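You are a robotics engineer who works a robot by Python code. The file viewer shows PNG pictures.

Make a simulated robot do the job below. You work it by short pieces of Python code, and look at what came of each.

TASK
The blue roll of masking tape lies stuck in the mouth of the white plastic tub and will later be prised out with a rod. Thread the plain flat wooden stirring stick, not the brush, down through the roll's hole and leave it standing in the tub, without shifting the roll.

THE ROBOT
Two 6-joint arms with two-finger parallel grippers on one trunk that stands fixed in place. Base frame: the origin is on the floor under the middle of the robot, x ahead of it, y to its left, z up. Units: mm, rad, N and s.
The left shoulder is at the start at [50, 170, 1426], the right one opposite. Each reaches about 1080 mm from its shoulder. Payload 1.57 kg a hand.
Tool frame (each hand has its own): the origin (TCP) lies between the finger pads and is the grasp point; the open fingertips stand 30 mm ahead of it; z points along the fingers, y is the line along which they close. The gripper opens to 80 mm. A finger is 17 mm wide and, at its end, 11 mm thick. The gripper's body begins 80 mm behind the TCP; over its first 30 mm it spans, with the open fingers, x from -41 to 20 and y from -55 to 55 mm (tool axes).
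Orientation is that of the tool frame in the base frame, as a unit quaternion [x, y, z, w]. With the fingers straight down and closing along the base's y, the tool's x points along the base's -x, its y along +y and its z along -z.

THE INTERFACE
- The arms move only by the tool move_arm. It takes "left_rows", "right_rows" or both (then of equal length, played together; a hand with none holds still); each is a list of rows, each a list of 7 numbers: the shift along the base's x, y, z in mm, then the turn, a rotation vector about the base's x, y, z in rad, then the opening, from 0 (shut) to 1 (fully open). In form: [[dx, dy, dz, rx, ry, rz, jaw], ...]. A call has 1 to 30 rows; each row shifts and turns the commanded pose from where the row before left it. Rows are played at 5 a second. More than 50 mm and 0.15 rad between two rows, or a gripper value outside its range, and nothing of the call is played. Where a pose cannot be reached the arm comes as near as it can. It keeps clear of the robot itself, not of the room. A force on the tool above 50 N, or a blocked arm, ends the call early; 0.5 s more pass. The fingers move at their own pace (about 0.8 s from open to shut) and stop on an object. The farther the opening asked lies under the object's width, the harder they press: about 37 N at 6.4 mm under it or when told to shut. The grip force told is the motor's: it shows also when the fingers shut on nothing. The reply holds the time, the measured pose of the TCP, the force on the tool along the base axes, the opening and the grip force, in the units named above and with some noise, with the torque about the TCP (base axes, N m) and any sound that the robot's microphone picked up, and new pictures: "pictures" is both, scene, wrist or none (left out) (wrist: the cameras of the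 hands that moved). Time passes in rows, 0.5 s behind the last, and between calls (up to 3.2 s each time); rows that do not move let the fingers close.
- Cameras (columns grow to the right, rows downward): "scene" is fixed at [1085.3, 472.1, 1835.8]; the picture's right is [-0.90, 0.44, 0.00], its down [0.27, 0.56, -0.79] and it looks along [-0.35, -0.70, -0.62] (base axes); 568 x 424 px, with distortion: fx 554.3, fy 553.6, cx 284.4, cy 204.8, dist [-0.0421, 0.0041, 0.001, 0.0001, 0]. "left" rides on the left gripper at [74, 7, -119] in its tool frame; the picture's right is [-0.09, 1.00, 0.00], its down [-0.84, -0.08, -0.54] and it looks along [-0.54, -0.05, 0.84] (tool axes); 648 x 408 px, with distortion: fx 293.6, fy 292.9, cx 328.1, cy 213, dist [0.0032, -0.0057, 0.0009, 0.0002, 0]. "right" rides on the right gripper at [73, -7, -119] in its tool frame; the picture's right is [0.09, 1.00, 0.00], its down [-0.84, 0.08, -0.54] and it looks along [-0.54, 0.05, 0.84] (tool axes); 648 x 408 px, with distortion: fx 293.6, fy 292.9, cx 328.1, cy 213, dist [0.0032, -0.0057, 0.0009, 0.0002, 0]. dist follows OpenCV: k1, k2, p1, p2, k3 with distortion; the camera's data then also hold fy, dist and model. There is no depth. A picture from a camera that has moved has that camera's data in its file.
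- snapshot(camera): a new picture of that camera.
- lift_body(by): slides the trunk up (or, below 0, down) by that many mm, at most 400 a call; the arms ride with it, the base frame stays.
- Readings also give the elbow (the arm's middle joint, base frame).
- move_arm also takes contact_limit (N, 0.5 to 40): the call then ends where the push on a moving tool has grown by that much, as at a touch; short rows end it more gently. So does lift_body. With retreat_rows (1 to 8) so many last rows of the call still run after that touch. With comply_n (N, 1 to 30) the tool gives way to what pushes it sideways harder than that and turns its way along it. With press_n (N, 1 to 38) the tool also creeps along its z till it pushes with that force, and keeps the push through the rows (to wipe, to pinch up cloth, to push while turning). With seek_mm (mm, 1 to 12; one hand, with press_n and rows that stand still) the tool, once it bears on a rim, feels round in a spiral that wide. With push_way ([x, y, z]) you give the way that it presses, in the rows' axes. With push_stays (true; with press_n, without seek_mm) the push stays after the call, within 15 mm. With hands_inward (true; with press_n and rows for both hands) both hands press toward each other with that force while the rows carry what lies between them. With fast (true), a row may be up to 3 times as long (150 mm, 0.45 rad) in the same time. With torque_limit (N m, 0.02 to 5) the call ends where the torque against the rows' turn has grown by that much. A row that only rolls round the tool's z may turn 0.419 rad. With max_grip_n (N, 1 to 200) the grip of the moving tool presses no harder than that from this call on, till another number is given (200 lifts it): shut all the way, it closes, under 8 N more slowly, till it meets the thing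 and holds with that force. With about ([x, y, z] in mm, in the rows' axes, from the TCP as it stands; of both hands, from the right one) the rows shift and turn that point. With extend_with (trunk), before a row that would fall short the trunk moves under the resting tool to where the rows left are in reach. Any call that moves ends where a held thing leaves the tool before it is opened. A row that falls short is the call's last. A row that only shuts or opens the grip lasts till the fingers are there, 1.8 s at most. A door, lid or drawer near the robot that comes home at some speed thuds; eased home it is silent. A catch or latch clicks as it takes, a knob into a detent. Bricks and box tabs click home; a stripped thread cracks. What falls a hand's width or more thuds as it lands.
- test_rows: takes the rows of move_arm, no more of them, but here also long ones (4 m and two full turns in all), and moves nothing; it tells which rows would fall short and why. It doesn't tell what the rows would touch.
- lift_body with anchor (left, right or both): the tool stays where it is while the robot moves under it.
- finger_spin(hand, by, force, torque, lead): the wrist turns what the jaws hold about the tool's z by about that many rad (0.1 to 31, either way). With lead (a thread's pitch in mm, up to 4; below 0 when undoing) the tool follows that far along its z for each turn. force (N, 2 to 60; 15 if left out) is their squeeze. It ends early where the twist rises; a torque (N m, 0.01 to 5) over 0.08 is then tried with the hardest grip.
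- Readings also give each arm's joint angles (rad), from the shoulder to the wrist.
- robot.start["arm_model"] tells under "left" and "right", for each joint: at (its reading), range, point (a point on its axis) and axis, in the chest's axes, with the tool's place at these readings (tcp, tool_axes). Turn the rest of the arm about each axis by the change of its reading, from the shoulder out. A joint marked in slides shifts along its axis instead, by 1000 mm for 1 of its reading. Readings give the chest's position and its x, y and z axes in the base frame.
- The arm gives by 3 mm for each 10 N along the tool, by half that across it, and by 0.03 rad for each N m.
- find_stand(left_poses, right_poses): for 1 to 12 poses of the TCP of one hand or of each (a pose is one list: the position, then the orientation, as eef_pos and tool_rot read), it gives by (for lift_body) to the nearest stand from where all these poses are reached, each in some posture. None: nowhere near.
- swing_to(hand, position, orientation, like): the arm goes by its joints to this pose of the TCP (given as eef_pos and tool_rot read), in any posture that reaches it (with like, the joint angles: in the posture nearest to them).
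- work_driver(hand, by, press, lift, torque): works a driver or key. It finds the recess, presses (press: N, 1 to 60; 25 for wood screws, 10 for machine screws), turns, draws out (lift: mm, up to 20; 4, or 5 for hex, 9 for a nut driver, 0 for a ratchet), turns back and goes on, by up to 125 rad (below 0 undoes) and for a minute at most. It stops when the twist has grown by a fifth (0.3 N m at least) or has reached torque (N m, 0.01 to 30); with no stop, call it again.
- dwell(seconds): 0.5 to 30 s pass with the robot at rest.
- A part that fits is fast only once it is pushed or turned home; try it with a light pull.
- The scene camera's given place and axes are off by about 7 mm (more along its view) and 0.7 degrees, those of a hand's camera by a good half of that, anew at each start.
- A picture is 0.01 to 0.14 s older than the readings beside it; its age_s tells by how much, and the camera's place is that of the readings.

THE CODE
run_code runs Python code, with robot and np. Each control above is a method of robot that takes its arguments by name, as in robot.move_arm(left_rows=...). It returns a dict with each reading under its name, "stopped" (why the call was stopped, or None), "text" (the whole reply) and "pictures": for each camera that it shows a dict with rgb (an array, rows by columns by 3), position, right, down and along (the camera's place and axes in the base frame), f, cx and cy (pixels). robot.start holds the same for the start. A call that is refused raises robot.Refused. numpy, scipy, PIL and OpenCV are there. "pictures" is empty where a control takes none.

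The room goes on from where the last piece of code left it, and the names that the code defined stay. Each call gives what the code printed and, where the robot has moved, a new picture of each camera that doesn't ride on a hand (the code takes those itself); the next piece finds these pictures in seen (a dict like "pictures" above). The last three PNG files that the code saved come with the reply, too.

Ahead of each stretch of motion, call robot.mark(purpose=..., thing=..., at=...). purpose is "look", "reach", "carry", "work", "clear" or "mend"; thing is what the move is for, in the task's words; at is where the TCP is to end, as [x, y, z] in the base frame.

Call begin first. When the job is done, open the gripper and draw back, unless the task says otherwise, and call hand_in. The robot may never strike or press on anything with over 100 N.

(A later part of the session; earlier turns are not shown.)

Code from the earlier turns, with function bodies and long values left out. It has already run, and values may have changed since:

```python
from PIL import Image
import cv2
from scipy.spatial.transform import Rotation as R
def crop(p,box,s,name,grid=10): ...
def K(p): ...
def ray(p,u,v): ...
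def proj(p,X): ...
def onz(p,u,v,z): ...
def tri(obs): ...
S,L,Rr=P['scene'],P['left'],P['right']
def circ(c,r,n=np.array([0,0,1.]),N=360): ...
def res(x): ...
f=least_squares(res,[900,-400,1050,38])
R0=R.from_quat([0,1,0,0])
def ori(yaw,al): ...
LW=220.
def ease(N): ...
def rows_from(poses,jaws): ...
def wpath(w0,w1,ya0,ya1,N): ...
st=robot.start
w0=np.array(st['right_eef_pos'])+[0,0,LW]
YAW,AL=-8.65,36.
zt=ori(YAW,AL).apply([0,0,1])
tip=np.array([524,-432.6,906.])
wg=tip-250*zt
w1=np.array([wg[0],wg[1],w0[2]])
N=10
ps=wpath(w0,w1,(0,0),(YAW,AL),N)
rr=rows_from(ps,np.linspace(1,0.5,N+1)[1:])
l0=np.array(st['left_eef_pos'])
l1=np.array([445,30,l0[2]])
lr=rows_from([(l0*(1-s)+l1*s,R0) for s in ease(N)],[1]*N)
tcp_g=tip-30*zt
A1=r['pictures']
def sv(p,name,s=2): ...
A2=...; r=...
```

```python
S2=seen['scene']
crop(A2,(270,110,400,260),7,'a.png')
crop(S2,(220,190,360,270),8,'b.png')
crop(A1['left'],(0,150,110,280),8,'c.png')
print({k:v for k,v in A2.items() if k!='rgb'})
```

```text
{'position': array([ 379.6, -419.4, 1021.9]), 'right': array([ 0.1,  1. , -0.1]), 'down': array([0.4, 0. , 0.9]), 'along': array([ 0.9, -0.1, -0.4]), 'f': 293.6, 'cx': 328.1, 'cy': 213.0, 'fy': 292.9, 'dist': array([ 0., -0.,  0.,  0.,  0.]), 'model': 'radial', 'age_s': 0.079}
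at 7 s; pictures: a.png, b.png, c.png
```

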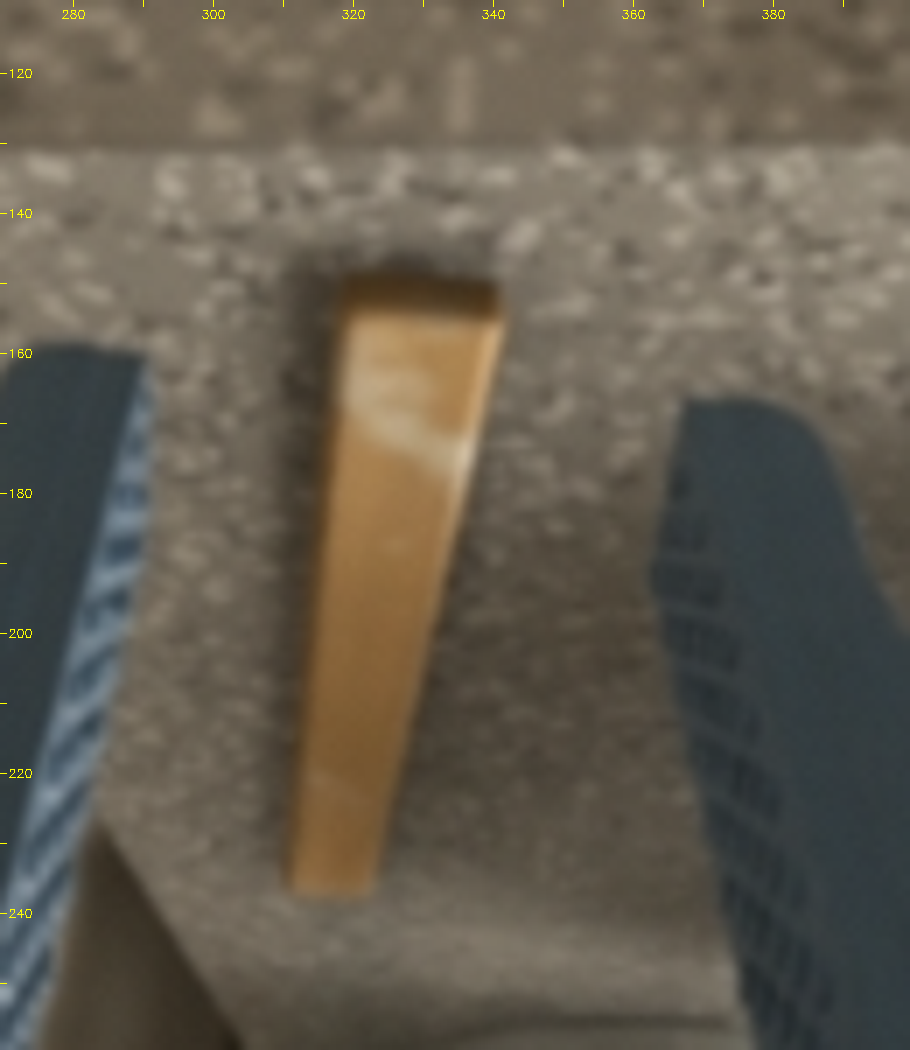

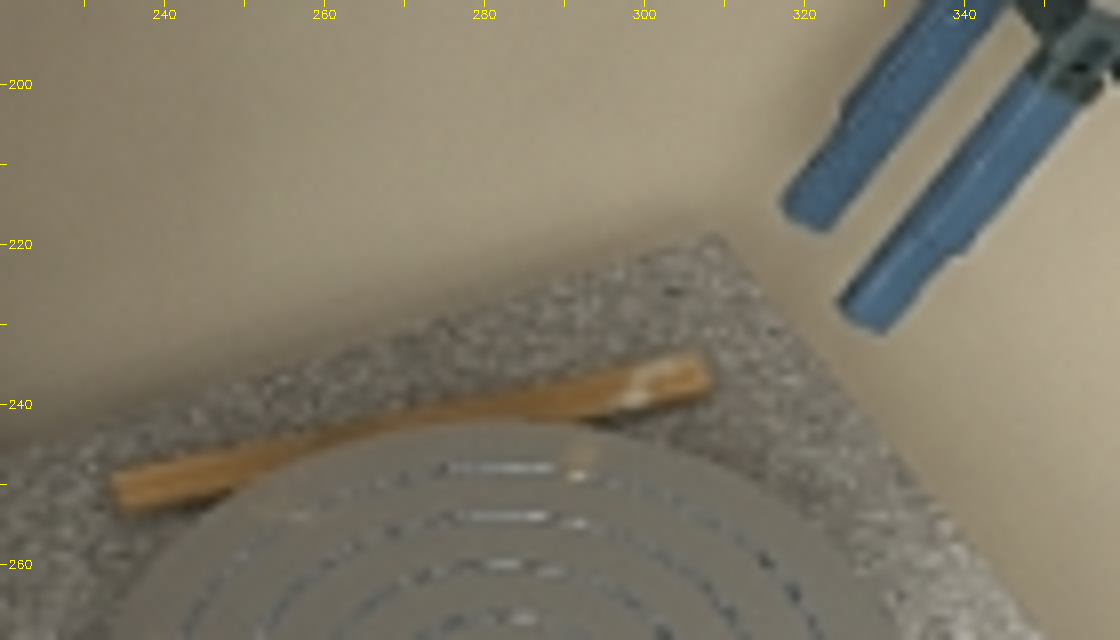

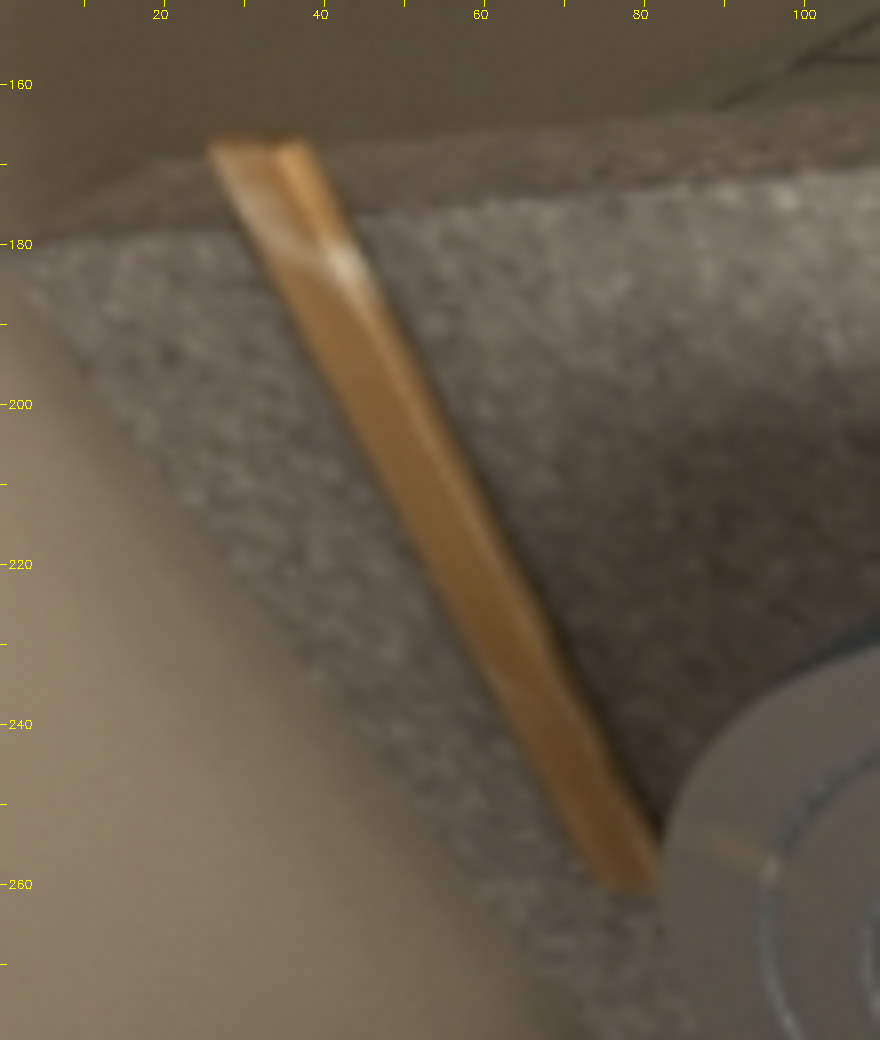

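```python
S3=robot.snapshot(camera='scene')['pictures']['scene']
A3=robot.snapshot(camera='right')['pictures']['right']
L3=robot.snapshot(camera='left')['pictures']['left']
d=np.abs(cv2.GaussianBlur(S3['rgb'].astype(np.float32),(5,5),0)-cv2.GaussianBlur(S['rgb'].astype(np.float32),(5,5),0)).max(2)
Image.fromarray(np.clip(d*4,0,255).astype(np.uint8)).resize((1136,848)).save('a.png')
crop(A3,(270,110,400,260),7,'b.png');sv(L3,'c.png')
print('near top', tri([(A2,330,154.7),(S2,307.5,235.3)]))
print('far top', tri([(A2,316.5,237.8),(S2,234.2,250.2)]))
print('corner',tri([(A2,225,131.5),(Rr,304,144)]), tri([(A2,225,131.5),(S2,309,219)]))
print('old far',tri([(A1['right'],329,52.5),(L,73,117),(Rr,324.5,239.5)]))
for z in (908,911,914):
    print(z,onz(A2,318.5,154.7,z),onz(A2,341.5,154.7,z),onz(A2,310.3,237.5,z),onz(A2,323,238,z))
print(onz(A2,330,148.5,905),onz(A2,330,131,905))
```

```text
near top (array([ 565.4, -441.5,  905. ]), [4.7, 4.7])
far top (array([ 755.1, -470.3,  910.4]), [2.0, 2.0])
corner (array([ 530.9, -503.2,  906.6]), [0.4, 0.4]) (array([ 531.3, -503.4,  905.5]), [0.7, 0.7])
old far (array([ 697.2, -459.3,  915.6]), [1.7, 1.2, 1.1])
908 [ 555.3 -445.2  908. ] [ 555.2 -429.   908. ] [ 757.8 -477.6  908. ] [ 758.4 -460.4  908. ]
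911 [ 550.6 -444.5  911. ] [ 550.6 -428.7  911. ] [ 747.8 -476.1  911. ] [ 748.5 -459.4  911. ]
914 [ 546.  -443.8  914. ] [ 545.9 -428.5  914. ] [ 737.8 -474.6  914. ] [ 738.5 -458.3  914. ]
[ 552.1 -437.   905. ] [ 532.7 -435.6  905. ]
at 7 s; pictures: a.png, b.png, c.png
```

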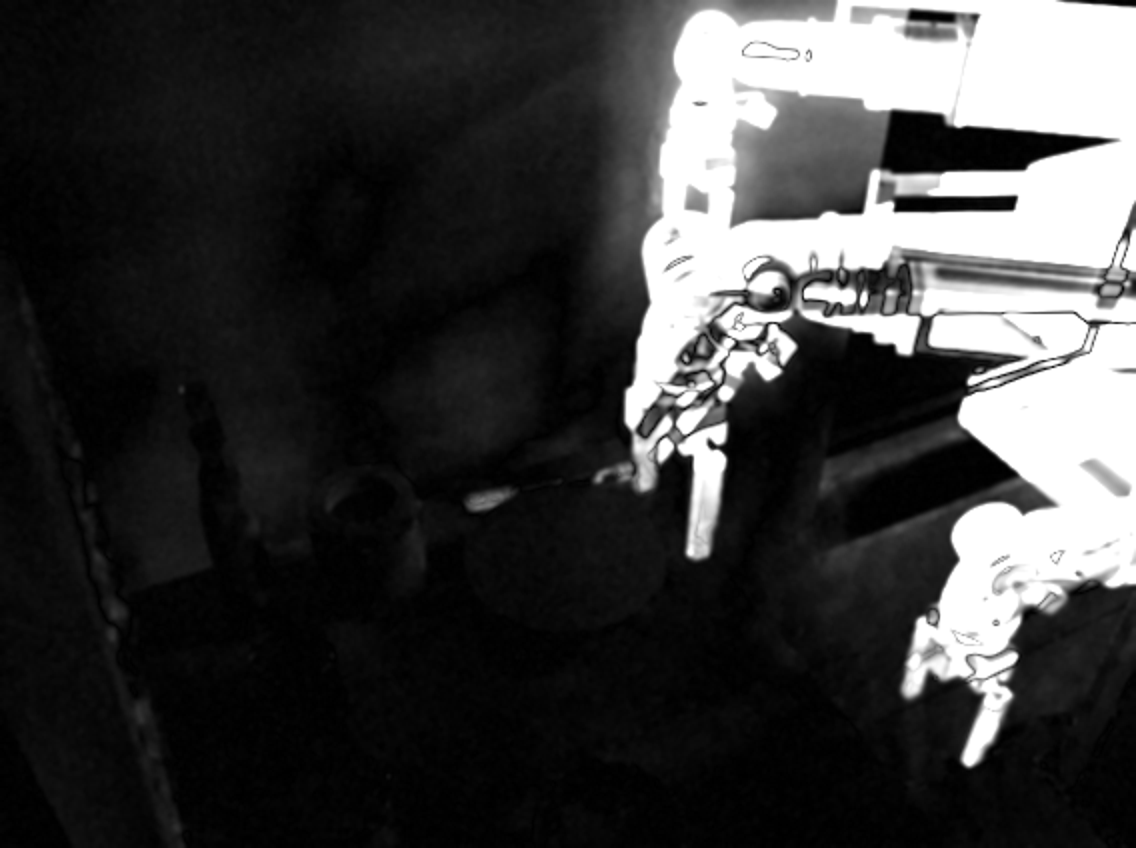

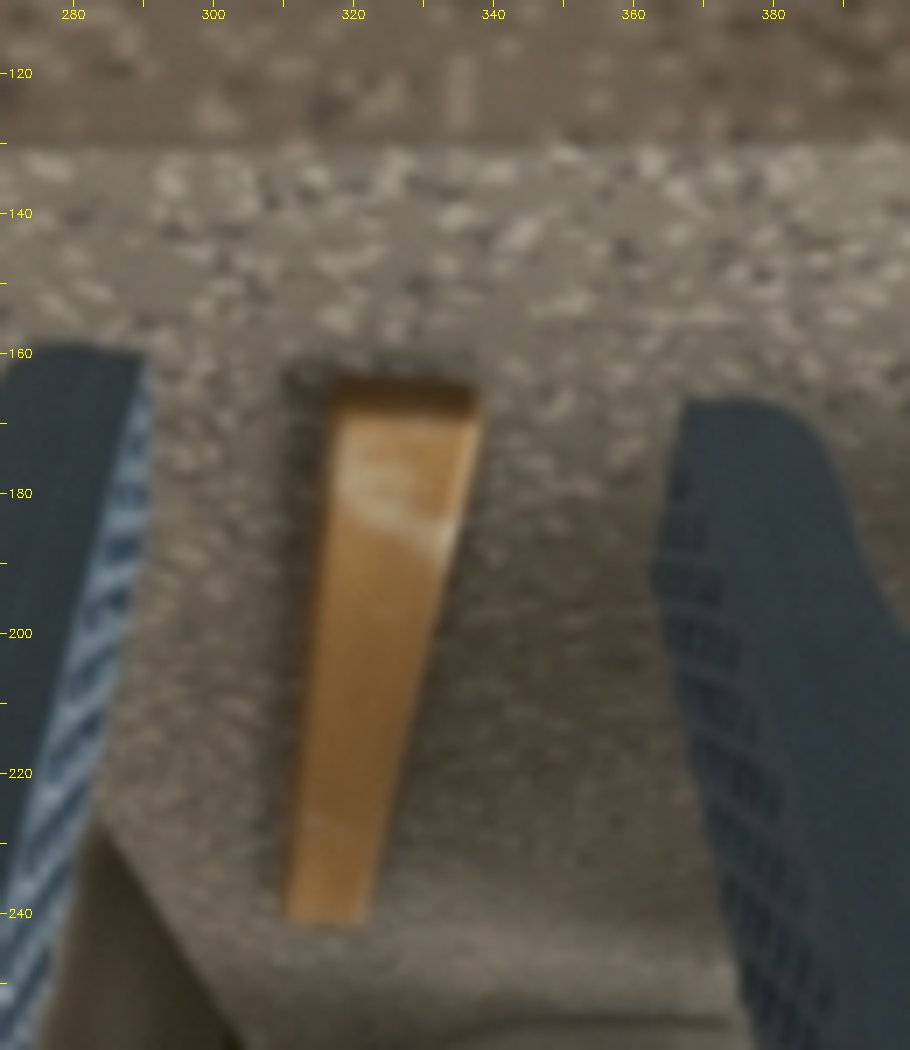

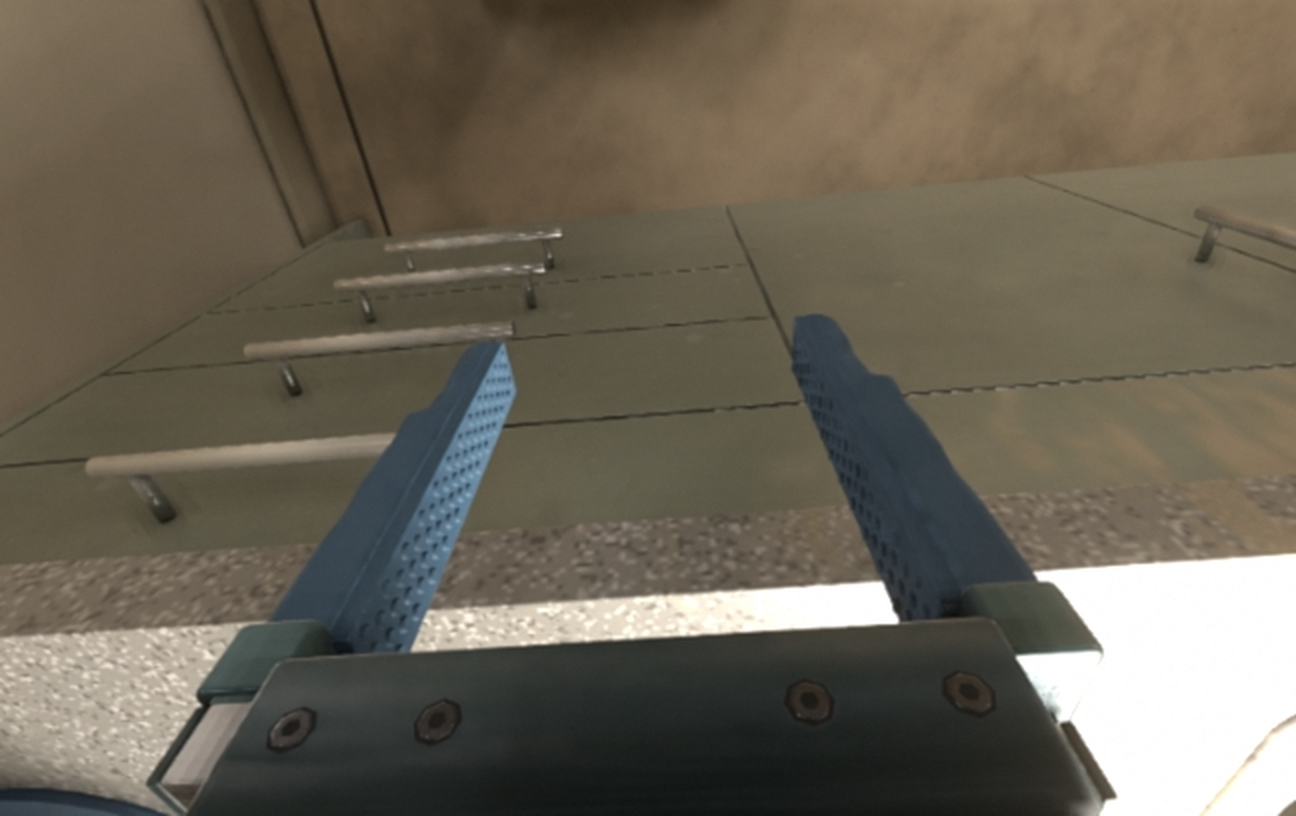

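```python
r=robot.dwell(seconds=1.0);print(r['text'])
S4=robot.snapshot(camera='scene')['pictures']['scene']
A4=robot.snapshot(camera='right')['pictures']['right']
crop(A4,(270,110,400,260),7,'a.png');crop(S4,(220,190,360,270),8,'b.png')
print('near top', tri([(A4,327.5,169.5),(S4,307.5,235.3)]))
print('far top', tri([(A4,316,241.8),(S4,234.2,250.2)]))
for z in (910,912,914):
    print(z,onz(A4,316.8,169.3,z),onz(A4,338.5,169.5,z),onz(A4,310,241.5,z),onz(A4,322,242,z))
print(onz(A4,327.5,163.5,906))
```

```text
time_s: 7.8
left_eef_pos: [441.9, 30.5, 926.9]
left_tool_rot: [-0.001, 1.0, 0.001, -0.001]
left_contact_force: [-0.1, -0.5, -0.1]
left_mean force: [0.03, 0.01, -0.02]
left_moment: [0.01, 0.0, 0.01]
left_width: 79.7
left_finger_force: 0.0
left_joint angles: [-0.34, 0.0, 0.002, 0.014, 0.0, -1.573, 0.34]
left_elbow: [348.4, 61.8, 1147.8]
right_eef_pos: [508.1, -430.7, 968.8]
right_tool_rot: [0.07, 0.949, -0.021, 0.305]
right_contact_force: [0.3, 0.9, 1.4]
right_mean force: [0.02, 0.32, -0.25]
right_moment: [-0.03, 0.0, 0.01]
right_width: 39.9
right_finger_force: 0.0
right_joint angles: [0.632, 0.0, 0.007, 0.002, 0.326, -1.03, -0.574]
right_elbow: [298.3, -352.5, 1147.3]
trunk travel left (down, up): [-653.0, 317.0]
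chest position: [1.2, 0.3, 1146.6]
chest axes: [[1.0, 0.0, -0.0007], [0.0, 1.0, 0.0006], [0.0007, -0.0006, 1.0]]
near top (array([ 569.3, -440. ,  912.1]), [0.5, 0.5])
far top (array([ 756.2, -469.3,  914.1]), [0.1, 0.1])
910 [ 572.  -448.1  910. ] [ 572.1 -431.7  910. ] [ 769.6 -479.4  910. ] [ 770.4 -462.8  910. ]
912 [ 568.6 -447.6  912. ] [ 568.6 -431.4  912. ] [ 762.7 -478.4  912. ] [ 763.4 -462.   912. ]
914 [ 565.1 -447.1  914. ] [ 565.2 -431.2  914. ] [ 755.7 -477.3  914. ] [ 756.4 -461.2  914. ]
[ 570.1 -440.   906. ]
at 8 s; pictures: scene, a.png, b.png
```

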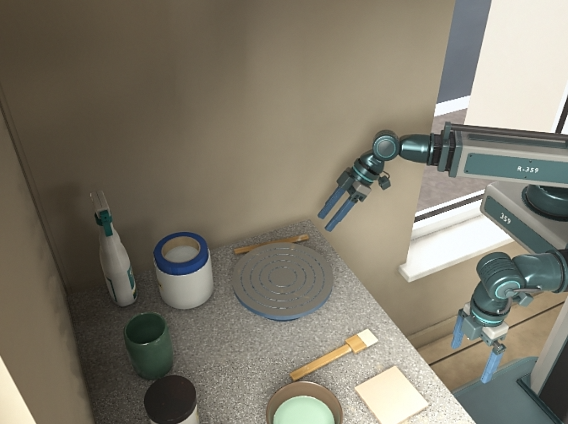

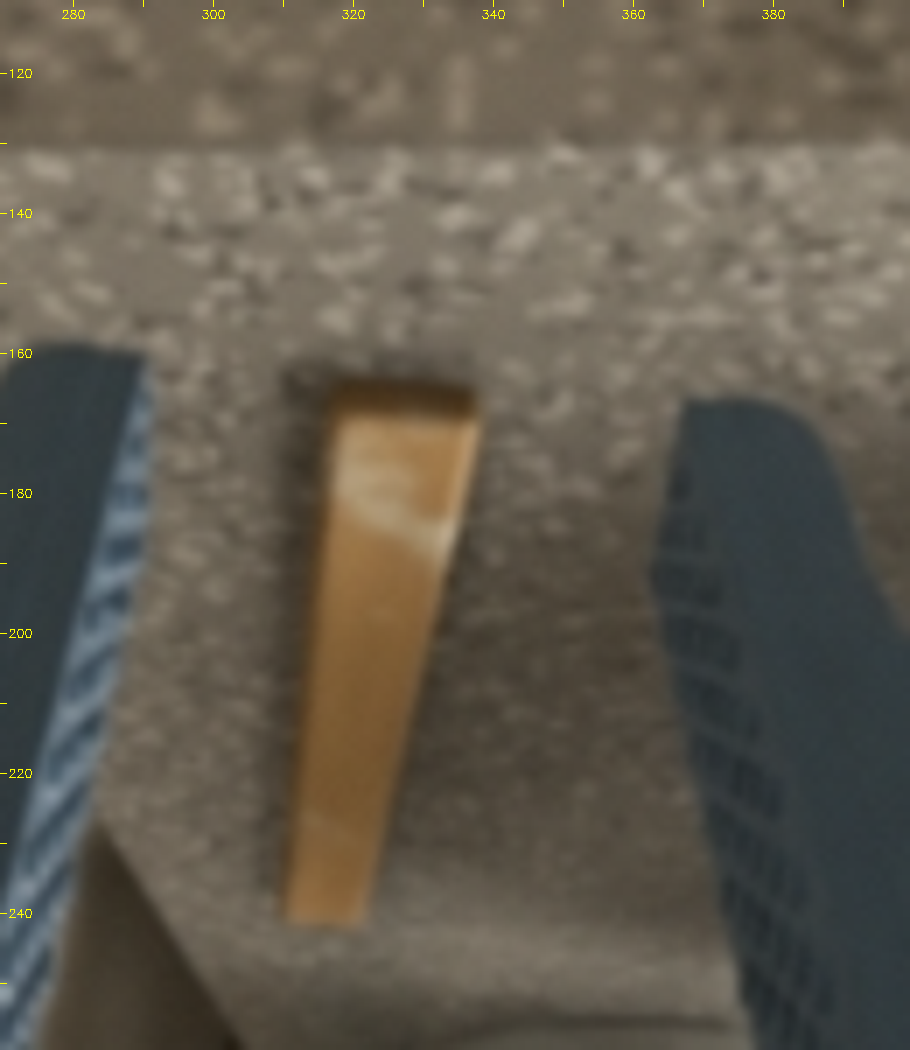

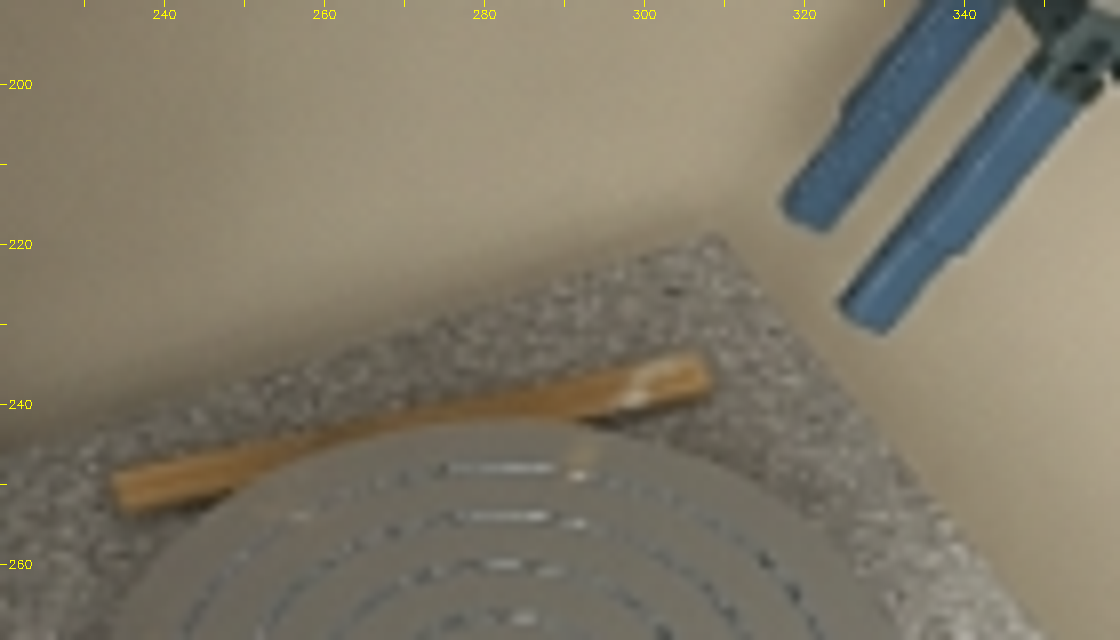

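```python
def pose(r,h='right'): return np.array(r[h+'_eef_pos']),R.from_quat(r[h+'_tool_rot'])
p,q=pose(r)
for y in (-20,20):
    for x in (8.5,-8.5):
        X=p+q.apply([x,y,30]); print(x,y,proj(A4,X),proj(S4,X))
p0,q0=pose(robot.start)
for y in (-40,40):
    for x in (8.5,-8.5):
        X=p0+q0.apply([x,y,30]); print(x,y,proj(Rr,X))
crop(Rr,(220,140,440,210),5,'a.png')
# roll from three cameras
crop(A1['right'],(320,100,410,210),8,'b.png')
for pt in circ(f.x[:3],41,N=9): print(proj(A1['right'],pt))
```

```text
8.5 -20 [[294.8 163.7]] [[324.4 218.4]]
-8.5 -20 [[293.9 191.1]] [[319.4 216.4]]
8.5 20 [[367.7 169.8]] [[330.2 228.1]]
-8.5 20 [[363.  196.6]] [[325.2 226.2]]
8.5 -40 [[257.  158.3]]
-8.5 -40 [[258.2 186.4]]
8.5 40 [[403.7 170.8]]
-8.5 40 [[397.  197.4]]
[[360.7 171.6]]
[[345.  174.6]]
[[339.2 181.7]]
[[345.6 188.3]]
[[359.5 191.1]]
[[373.9 188.7]]
[[381.1 182.2]]
[[376.1 174.9]]
[[360.7 171.6]]
at 8 s; pictures: a.png, b.png
```

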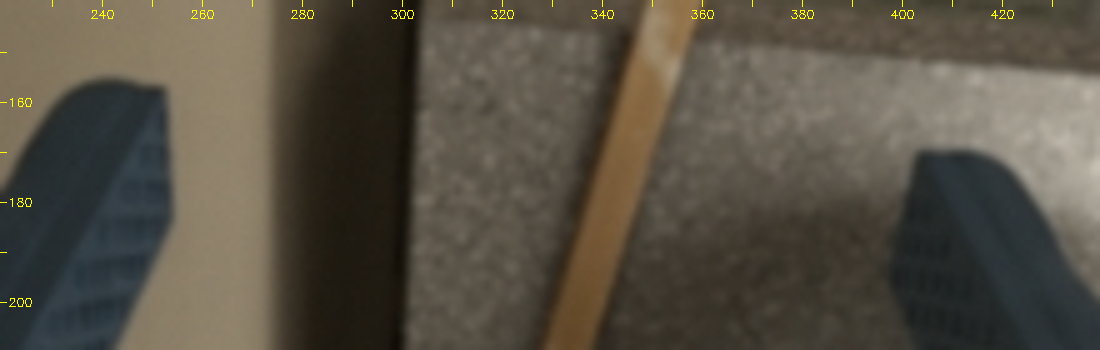

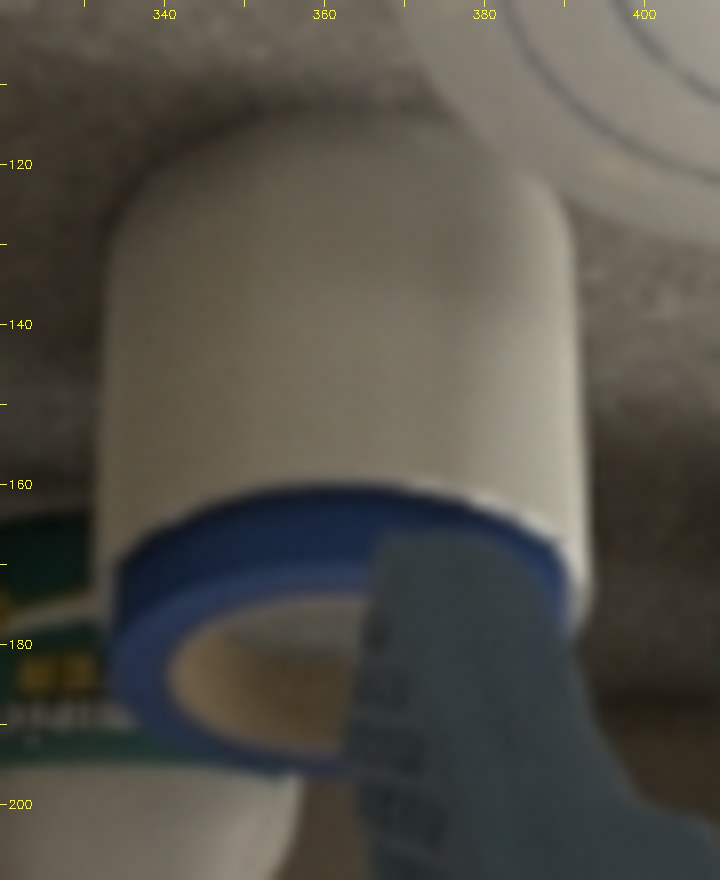

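```python
np.set_printoptions(precision=3,suppress=True)
def camtool(pic,p,q): 
    return q.inv().apply(pic['position']-p), q.inv().apply(np.array([pic['right'],pic['down'],pic['along']]))
print(camtool(Rr,p0,q0));
for a in (A2,A3,A4): print(camtool(a,p,q))
rs=robot.snapshot(camera='right');print(rs.keys());print(rs['text'])
print(r['right_tool_rot'],r['right_eef_pos'])
```

```text
(array([  72.536,   -7.9  , -118.055]), array([[ 0.092,  0.996, -0.002],
       [-0.836,  0.076, -0.543],
       [-0.541,  0.051,  0.839]]))
(array([  73.738,   -7.408, -118.184]), array([[ 0.09 ,  0.996,  0.002],
       [-0.836,  0.077, -0.543],
       [-0.541,  0.047,  0.84 ]]))
(array([  73.622,   -7.407, -118.346]), array([[ 0.09 ,  0.996,  0.002],
       [-0.836,  0.077, -0.543],
       [-0.541,  0.047,  0.84 ]]))
(array([  73.68 ,   -7.407, -118.265]), array([[ 0.09 ,  0.996,  0.002],
       [-0.837,  0.077, -0.542],
       [-0.54 ,  0.047,  0.84 ]]))
dict_keys(['stopped', 'text', 'taken', 'pictures'])
taken
[0.07, 0.949, -0.021, 0.305] [508.1, -430.7, 968.8]
at 8 s; pictures: none, as the robot has not moved
```

```python
np.set_printoptions(precision=1,suppress=True)
p,q=pose(r)
wA=p+LW*q.apply([0,0,-1])
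YAW2,AL2=-8.9,22.
zt2=ori(YAW2,AL2).apply([0,0,1])
tip2=np.array([582.5,-440.8,910.3])
wB=tip2-250*zt2; wB[2]=wA[2]
N=7
ps=wpath(wA,wB,(YAW,AL),(YAW2,AL2),N)
rr=rows_from(ps,[0.5]*N)
for pp,qq in ps: print(pp+qq.apply([8.5,0,30]))
t=robot.test_rows(right_rows=rr)['text'];print(t)
if t.startswith('every'):
    robot.mark(purpose="reach",thing="wooden stirring stick",at=[float(x) for x in tip2-30*zt2])
    r=robot.move_arm(right_rows=rr,pictures="wrist");print(r['text'])
    A5=robot.snapshot(camera='right')['pictures']['right'];crop(A5,(250,120,410,330),5,'a.png')
    S5=robot.snapshot(camera='scene')['pictures']['scene'];crop(S5,(220,190,360,270),8,'b.png')
    p,q=pose(r);print(p+q.apply([8.5,0,30]))
```

```text
[ 519.7 -433.6  940.4]
[ 524.7 -434.2  937.5]
[ 532.9 -435.1  932.9]
[ 542.9 -436.2  927.5]
[ 553.2 -437.3  922.3]
[ 562.7 -438.3  917.8]
[ 570.2 -439.1  914.5]
[ 574.7 -439.6  912.7]
every row is in reach
time_s: 9.6
left_eef_pos: [442.0, 30.5, 926.8]
left_tool_rot: [-0.001, 1.0, 0.001, -0.001]
left_contact_force: [-0.2, 0.3, 0.2]
left_moment: [-0.02, 0.0, 0.05]
left_width: 79.7
left_finger_force: 0.0
left_joint angles: [-0.34, 0.0, 0.002, 0.014, 0.0, -1.573, 0.34]
left_elbow: [348.4, 61.8, 1147.8]
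right_eef_pos: [570.1, -437.3, 943.3]
right_tool_rot: [0.076, 0.979, -0.011, 0.19]
right_contact_force: [-0.7, 0.2, -0.2]
right_moment: [0.0, 0.02, 0.01]
right_width: 39.9
right_finger_force: 0.1
right_joint angles: [0.525, 0.0, 0.056, 0.051, 0.15, -1.218, -0.398]
right_elbow: [398.9, -372.7, 1148.4]
right joints allow a turn about the tool's z of: [3.316, -2.618]
trunk travel left (down, up): [-653.0, 317.0]
chest position: [1.4, 0.3, 1146.6]
chest axes: [[1.0, 0.0, -0.0008], [0.0, 1.0, 0.0006], [0.0008, -0.0006, 1.0]]
[ 573.4 -437.6  912.3]
at 10 s; pictures: scene, a.png, b.png
```

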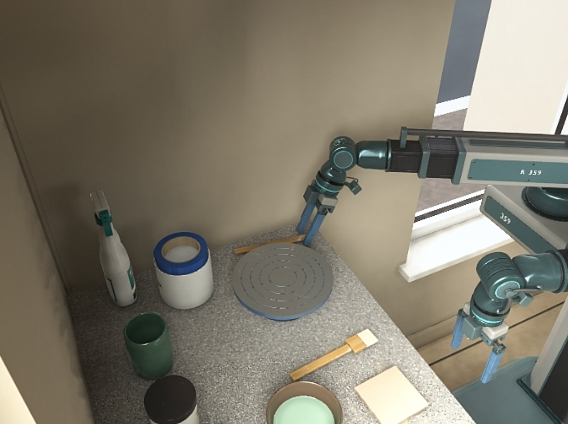

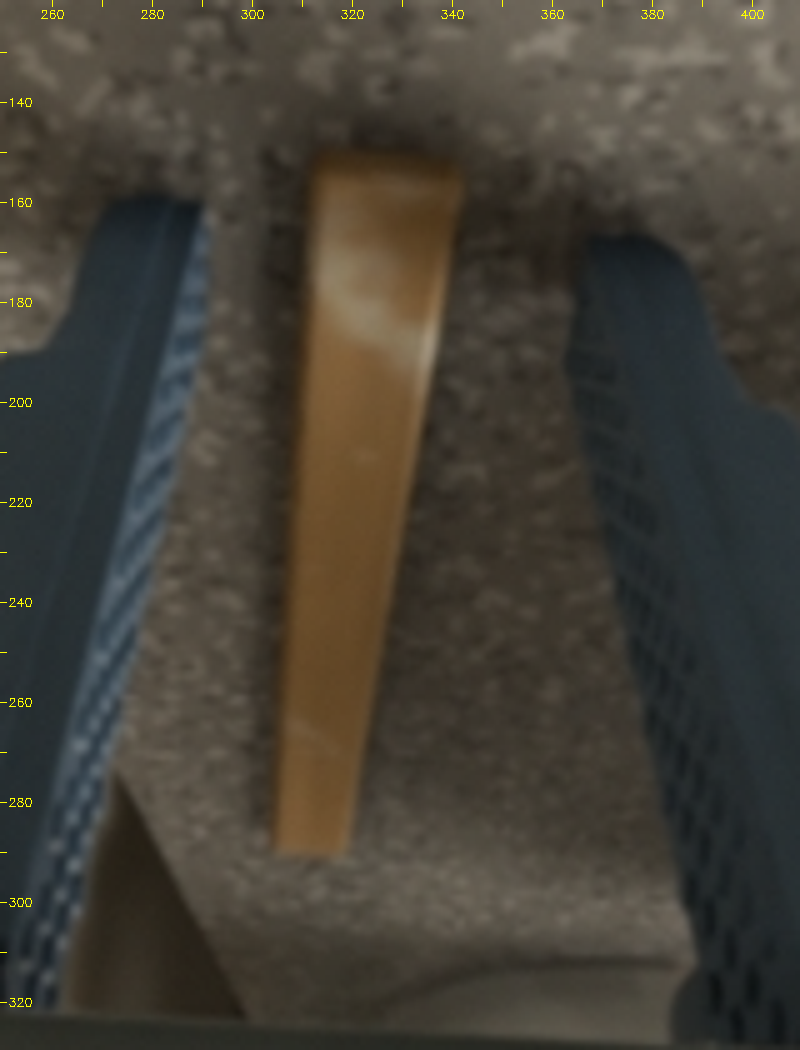

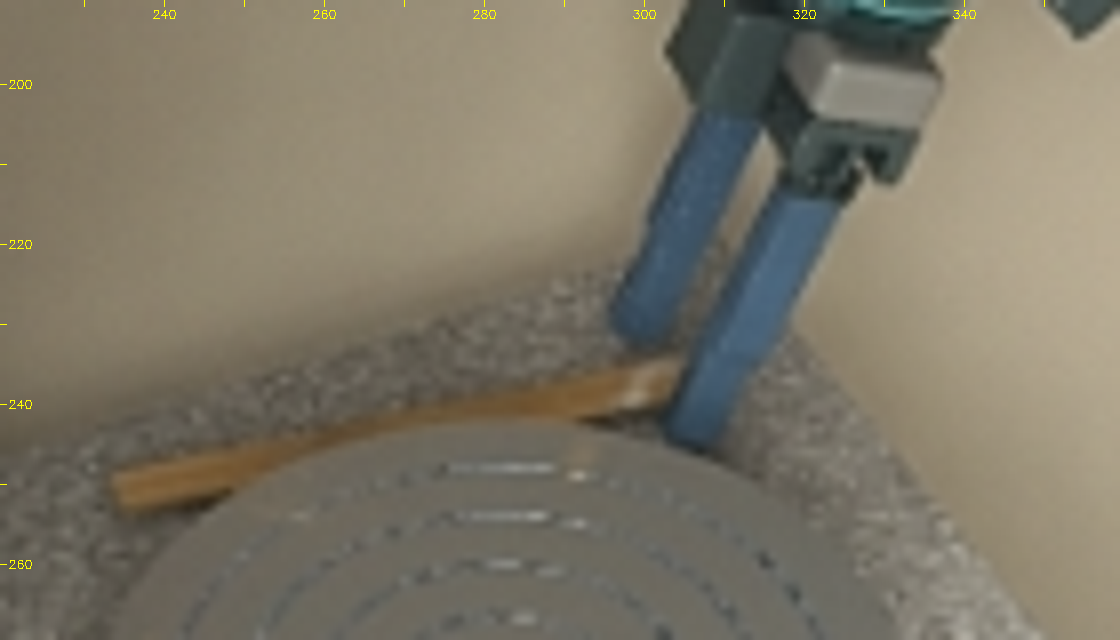

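```python
print(tri([(A5,326.8,155),(A4,327.5,169.5),(S4,307.5,235.3)]),tri([(A5,311.7,290.7),(A4,316,241.8),(S4,234.2,250.2)]))
r=robot.lift_body(by=-6.0,contact_limit=3);print(r['text'])
p,q=pose(r);print(p+q.apply([8.5,0,30]))
A6=robot.snapshot(camera='right')['pictures']['right'];crop(A6,(250,120,410,330),5,'a.png')
```

```text
(array([ 568.6, -439.4,  911.6]), [1.9, 0.4, 1.5]) (array([ 756.3, -468.6,  914.3]), [1.0, 0.7, 0.5])
time_s: 10.6
left_eef_pos: [442.0, 30.6, 925.4]
left_tool_rot: [-0.001, 1.0, 0.001, -0.001]
left_contact_force: [-0.5, -0.4, -0.2]
left_moment: [0.0, 0.03, 0.04]
left_width: 79.7
left_finger_force: 0.0
left_joint angles: [-0.34, 0.0, 0.002, 0.014, 0.0, -1.573, 0.34]
left_elbow: [347.8, 66.5, 1145.8]
right_eef_pos: [569.6, -436.1, 941.0]
right_tool_rot: [0.076, 0.979, -0.012, 0.19]
right_contact_force: [-0.3, 0.7, 1.3]
right_moment: [-0.03, 0.02, 0.02]
right_width: 39.9
right_finger_force: 0.2
right_joint angles: [0.525, 0.0, 0.056, 0.051, 0.15, -1.216, -0.398]
right_elbow: [401.8, -374.0, 1146.4]
trunk travel left (down, up): [-651.0, 319.0]
chest position: [1.7, 0.1, 1145.5]
chest axes: [[1.0, 0.0, -0.0008], [0.0, 1.0, 0.0005], [0.0008, -0.0005, 1.0]]
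stops so far: 1, the hardest at 61 N
stopped: the force on the tool passed its limit at 61 N (the readings are from after the stop); the commanded pose is now the measured one
[ 572.9 -436.4  910. ]
at 11 s; hardest force stop 61 N; pictures: scene, a.png
```

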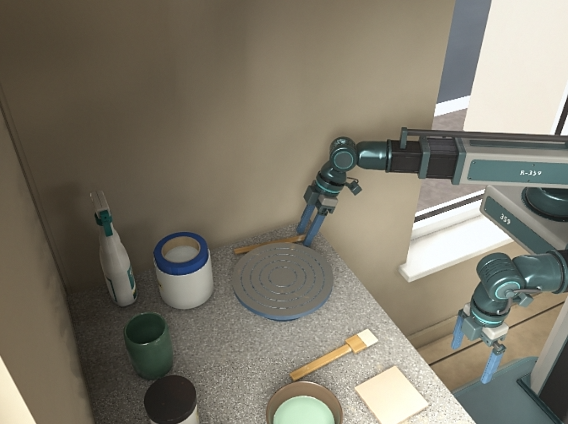

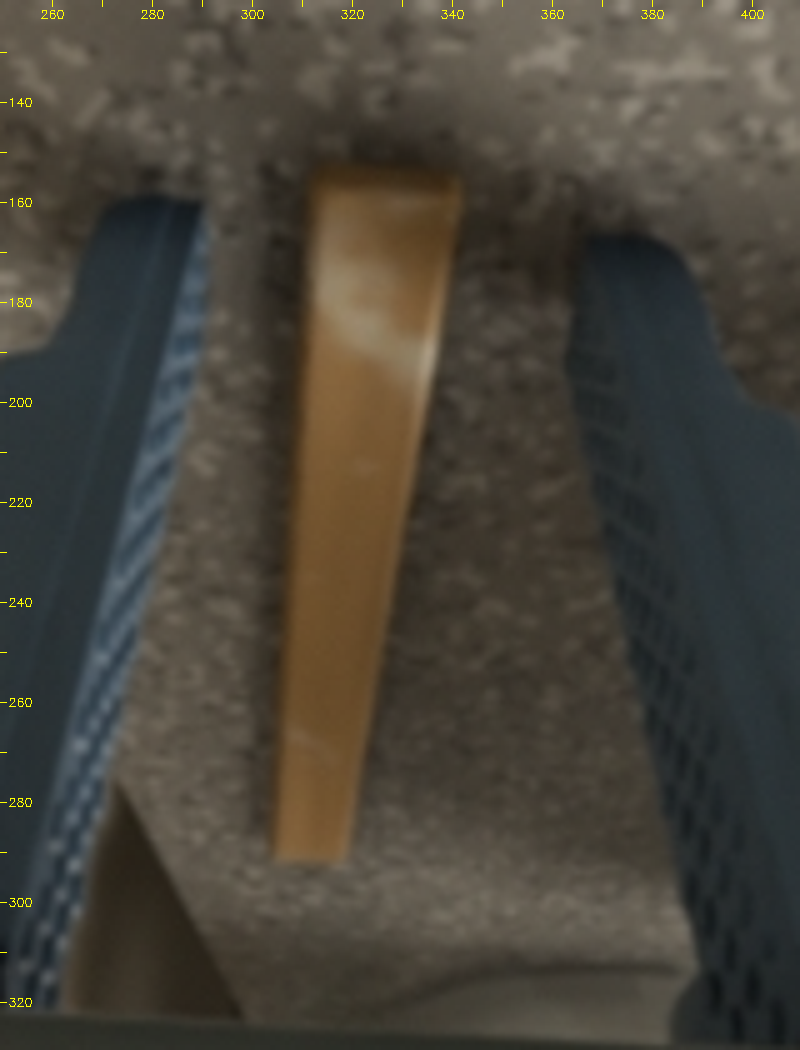

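```python
r=robot.move_arm(right_rows=[[0,0,0,0,0,0,0],[0,0,0,0,0,0,0]]);print(r['text'])
p,q=pose(r);print(p+q.apply([8.5,0,30]))
A7=robot.snapshot(camera='right')['pictures']['right'];crop(A7,(250,120,410,330),5,'a.png')
S7=robot.snapshot(camera='scene')['pictures']['scene'];crop(S7,(220,190,360,270),8,'b.png')
pg,qg=p,q
```

```text
time_s: 11.7
left_eef_pos: [441.9, 30.5, 925.4]
left_tool_rot: [-0.001, 1.0, 0.001, -0.001]
left_contact_force: [-0.6, -0.3, -0.1]
left_mean force: [0.06, -0.05, 0.0]
left_moment: [0.05, -0.04, -0.01]
left_width: 79.7
left_finger_force: 0.1
left_joint angles: [-0.34, 0.0, 0.002, 0.014, 0.0, -1.573, 0.34]
left_elbow: [347.8, 66.5, 1145.8]
right_eef_pos: [569.1, -436.2, 940.9]
right_tool_rot: [0.076, 0.979, -0.011, 0.189]
right_contact_force: [-0.5, -0.6, 2.9]
right_mean force: [-0.29, -0.78, 2.19]
right_moment: [-0.06, -0.01, -0.01]
right_width: 14.6
right_finger_force: 37.2
right_joint angles: [0.525, 0.0, 0.056, 0.051, 0.148, -1.218, -0.398]
right_elbow: [402.4, -372.8, 1146.1]
right joints allow a turn about the tool's z of: [3.316, -2.618]
trunk travel left (down, up): [-651.0, 319.0]
chest position: [1.5, 0.1, 1145.5]
chest axes: [[1.0, 0.0, -0.0007], [0.0, 1.0, 0.0005], [0.0007, -0.0005, 1.0]]
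stops so far: 1, the hardest at 61 N
[ 572.4 -436.5  909.9]
at 12 s; pictures: scene, a.png, b.png
```

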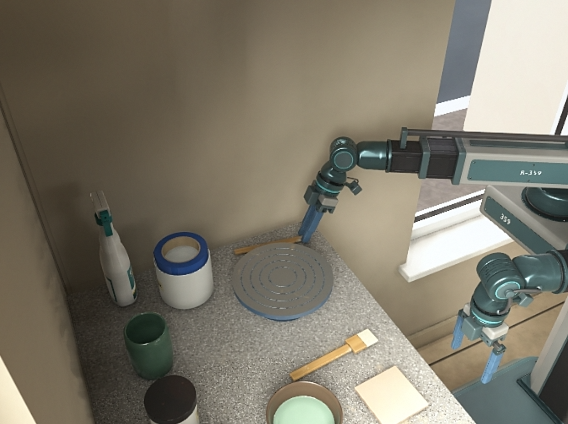

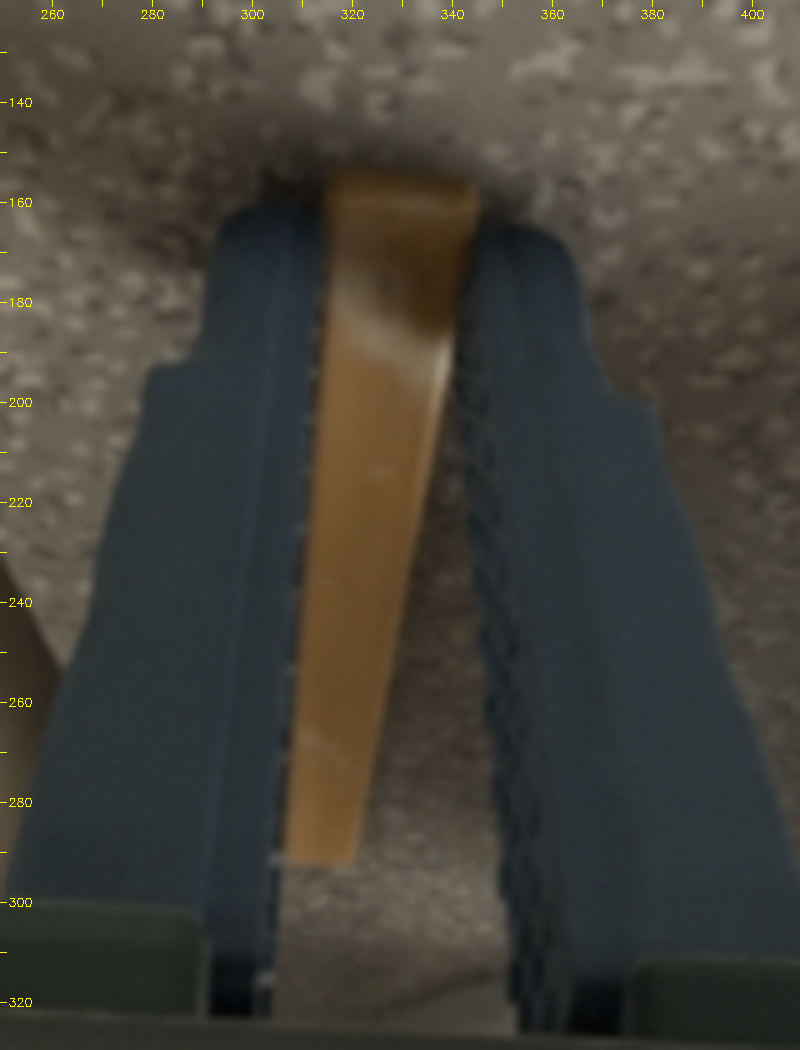

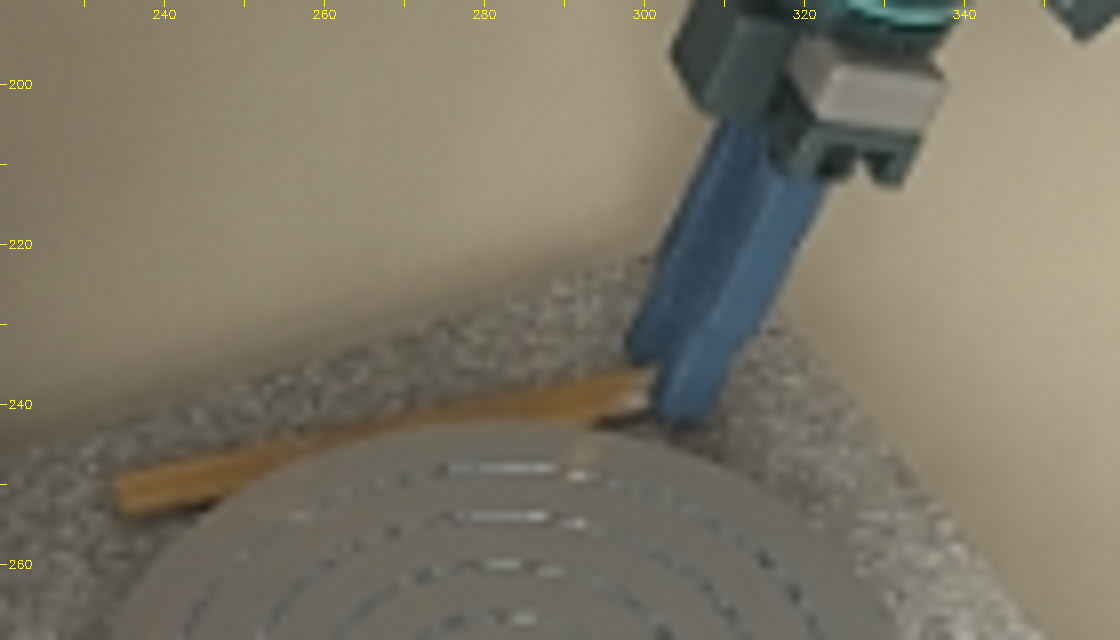

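```python
far_t=qg.inv().apply(np.array([756.3,-466.5,912.])-pg); near_t=qg.inv().apply(np.array([568.,-436.5,912.])-pg)
print(far_t,near_t,proj(A7,pg+qg.apply(far_t)+[0,0,3]))
C=np.array([898,-408,1030.])
qF=ori(90,-54)
tipH=np.array([C[0],C[1]+0,1075.])
tcpH=tipH-qF.apply(far_t); wH=tcpH-LW*qF.apply([0,0,1]); print(tcpH,wH)
robot.mark(purpose="carry",thing="wooden stirring stick",at=[float(x) for x in tcpH-[0,0,162]])
wg=pg-LW*qg.apply([0,0,1])
r=robot.lift_body(by=float(wH[2]-wg[2]));print(r['text'])
A8=robot.snapshot(camera='right')['pictures']['right'];sv(A8,'a.png');crop(A8,(250,120,410,330),5,'b.png')
```

```text
[-165.3   -1.5   97.3] [11.7 -0.7 26.4] [[312.7 293.2]]
[ 896.5 -426.4 1265.9] [ 896.5 -248.5 1395.2]
time_s: 14.9
left_eef_pos: [442.9, 32.3, 1177.1]
left_tool_rot: [-0.001, 1.0, 0.001, -0.001]
left_contact_force: [-0.1, -0.2, -0.1]
left_moment: [-0.02, 0.0, -0.02]
left_width: 79.7
left_finger_force: 0.1
left_joint angles: [-0.342, 0.0, 0.002, 0.014, 0.0, -1.573, 0.34]
left_elbow: [347.8, 65.3, 1396.1]
right_eef_pos: [571.3, -437.2, 1192.7]
right_tool_rot: [0.076, 0.979, -0.011, 0.189]
right_contact_force: [-0.2, -0.3, -0.3]
right_moment: [0.02, -0.01, 0.02]
right_width: 14.6
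right_finger_force: 36.6
right_joint angles: [0.525, 0.0, 0.056, 0.052, 0.15, -1.218, -0.398]
right_elbow: [402.7, -375.6, 1394.7]
trunk travel left (down, up): [-902.0, 68.0]
chest position: [0.8, -1.5, 1396.8]
chest axes: [[1.0, 0.0, -0.0008], [0.0, 1.0, 0.0006], [0.0008, -0.0006, 1.0]]
stops so far: 1, the hardest at 61 N
at 15 s; pictures: scene, a.png, b.png
```

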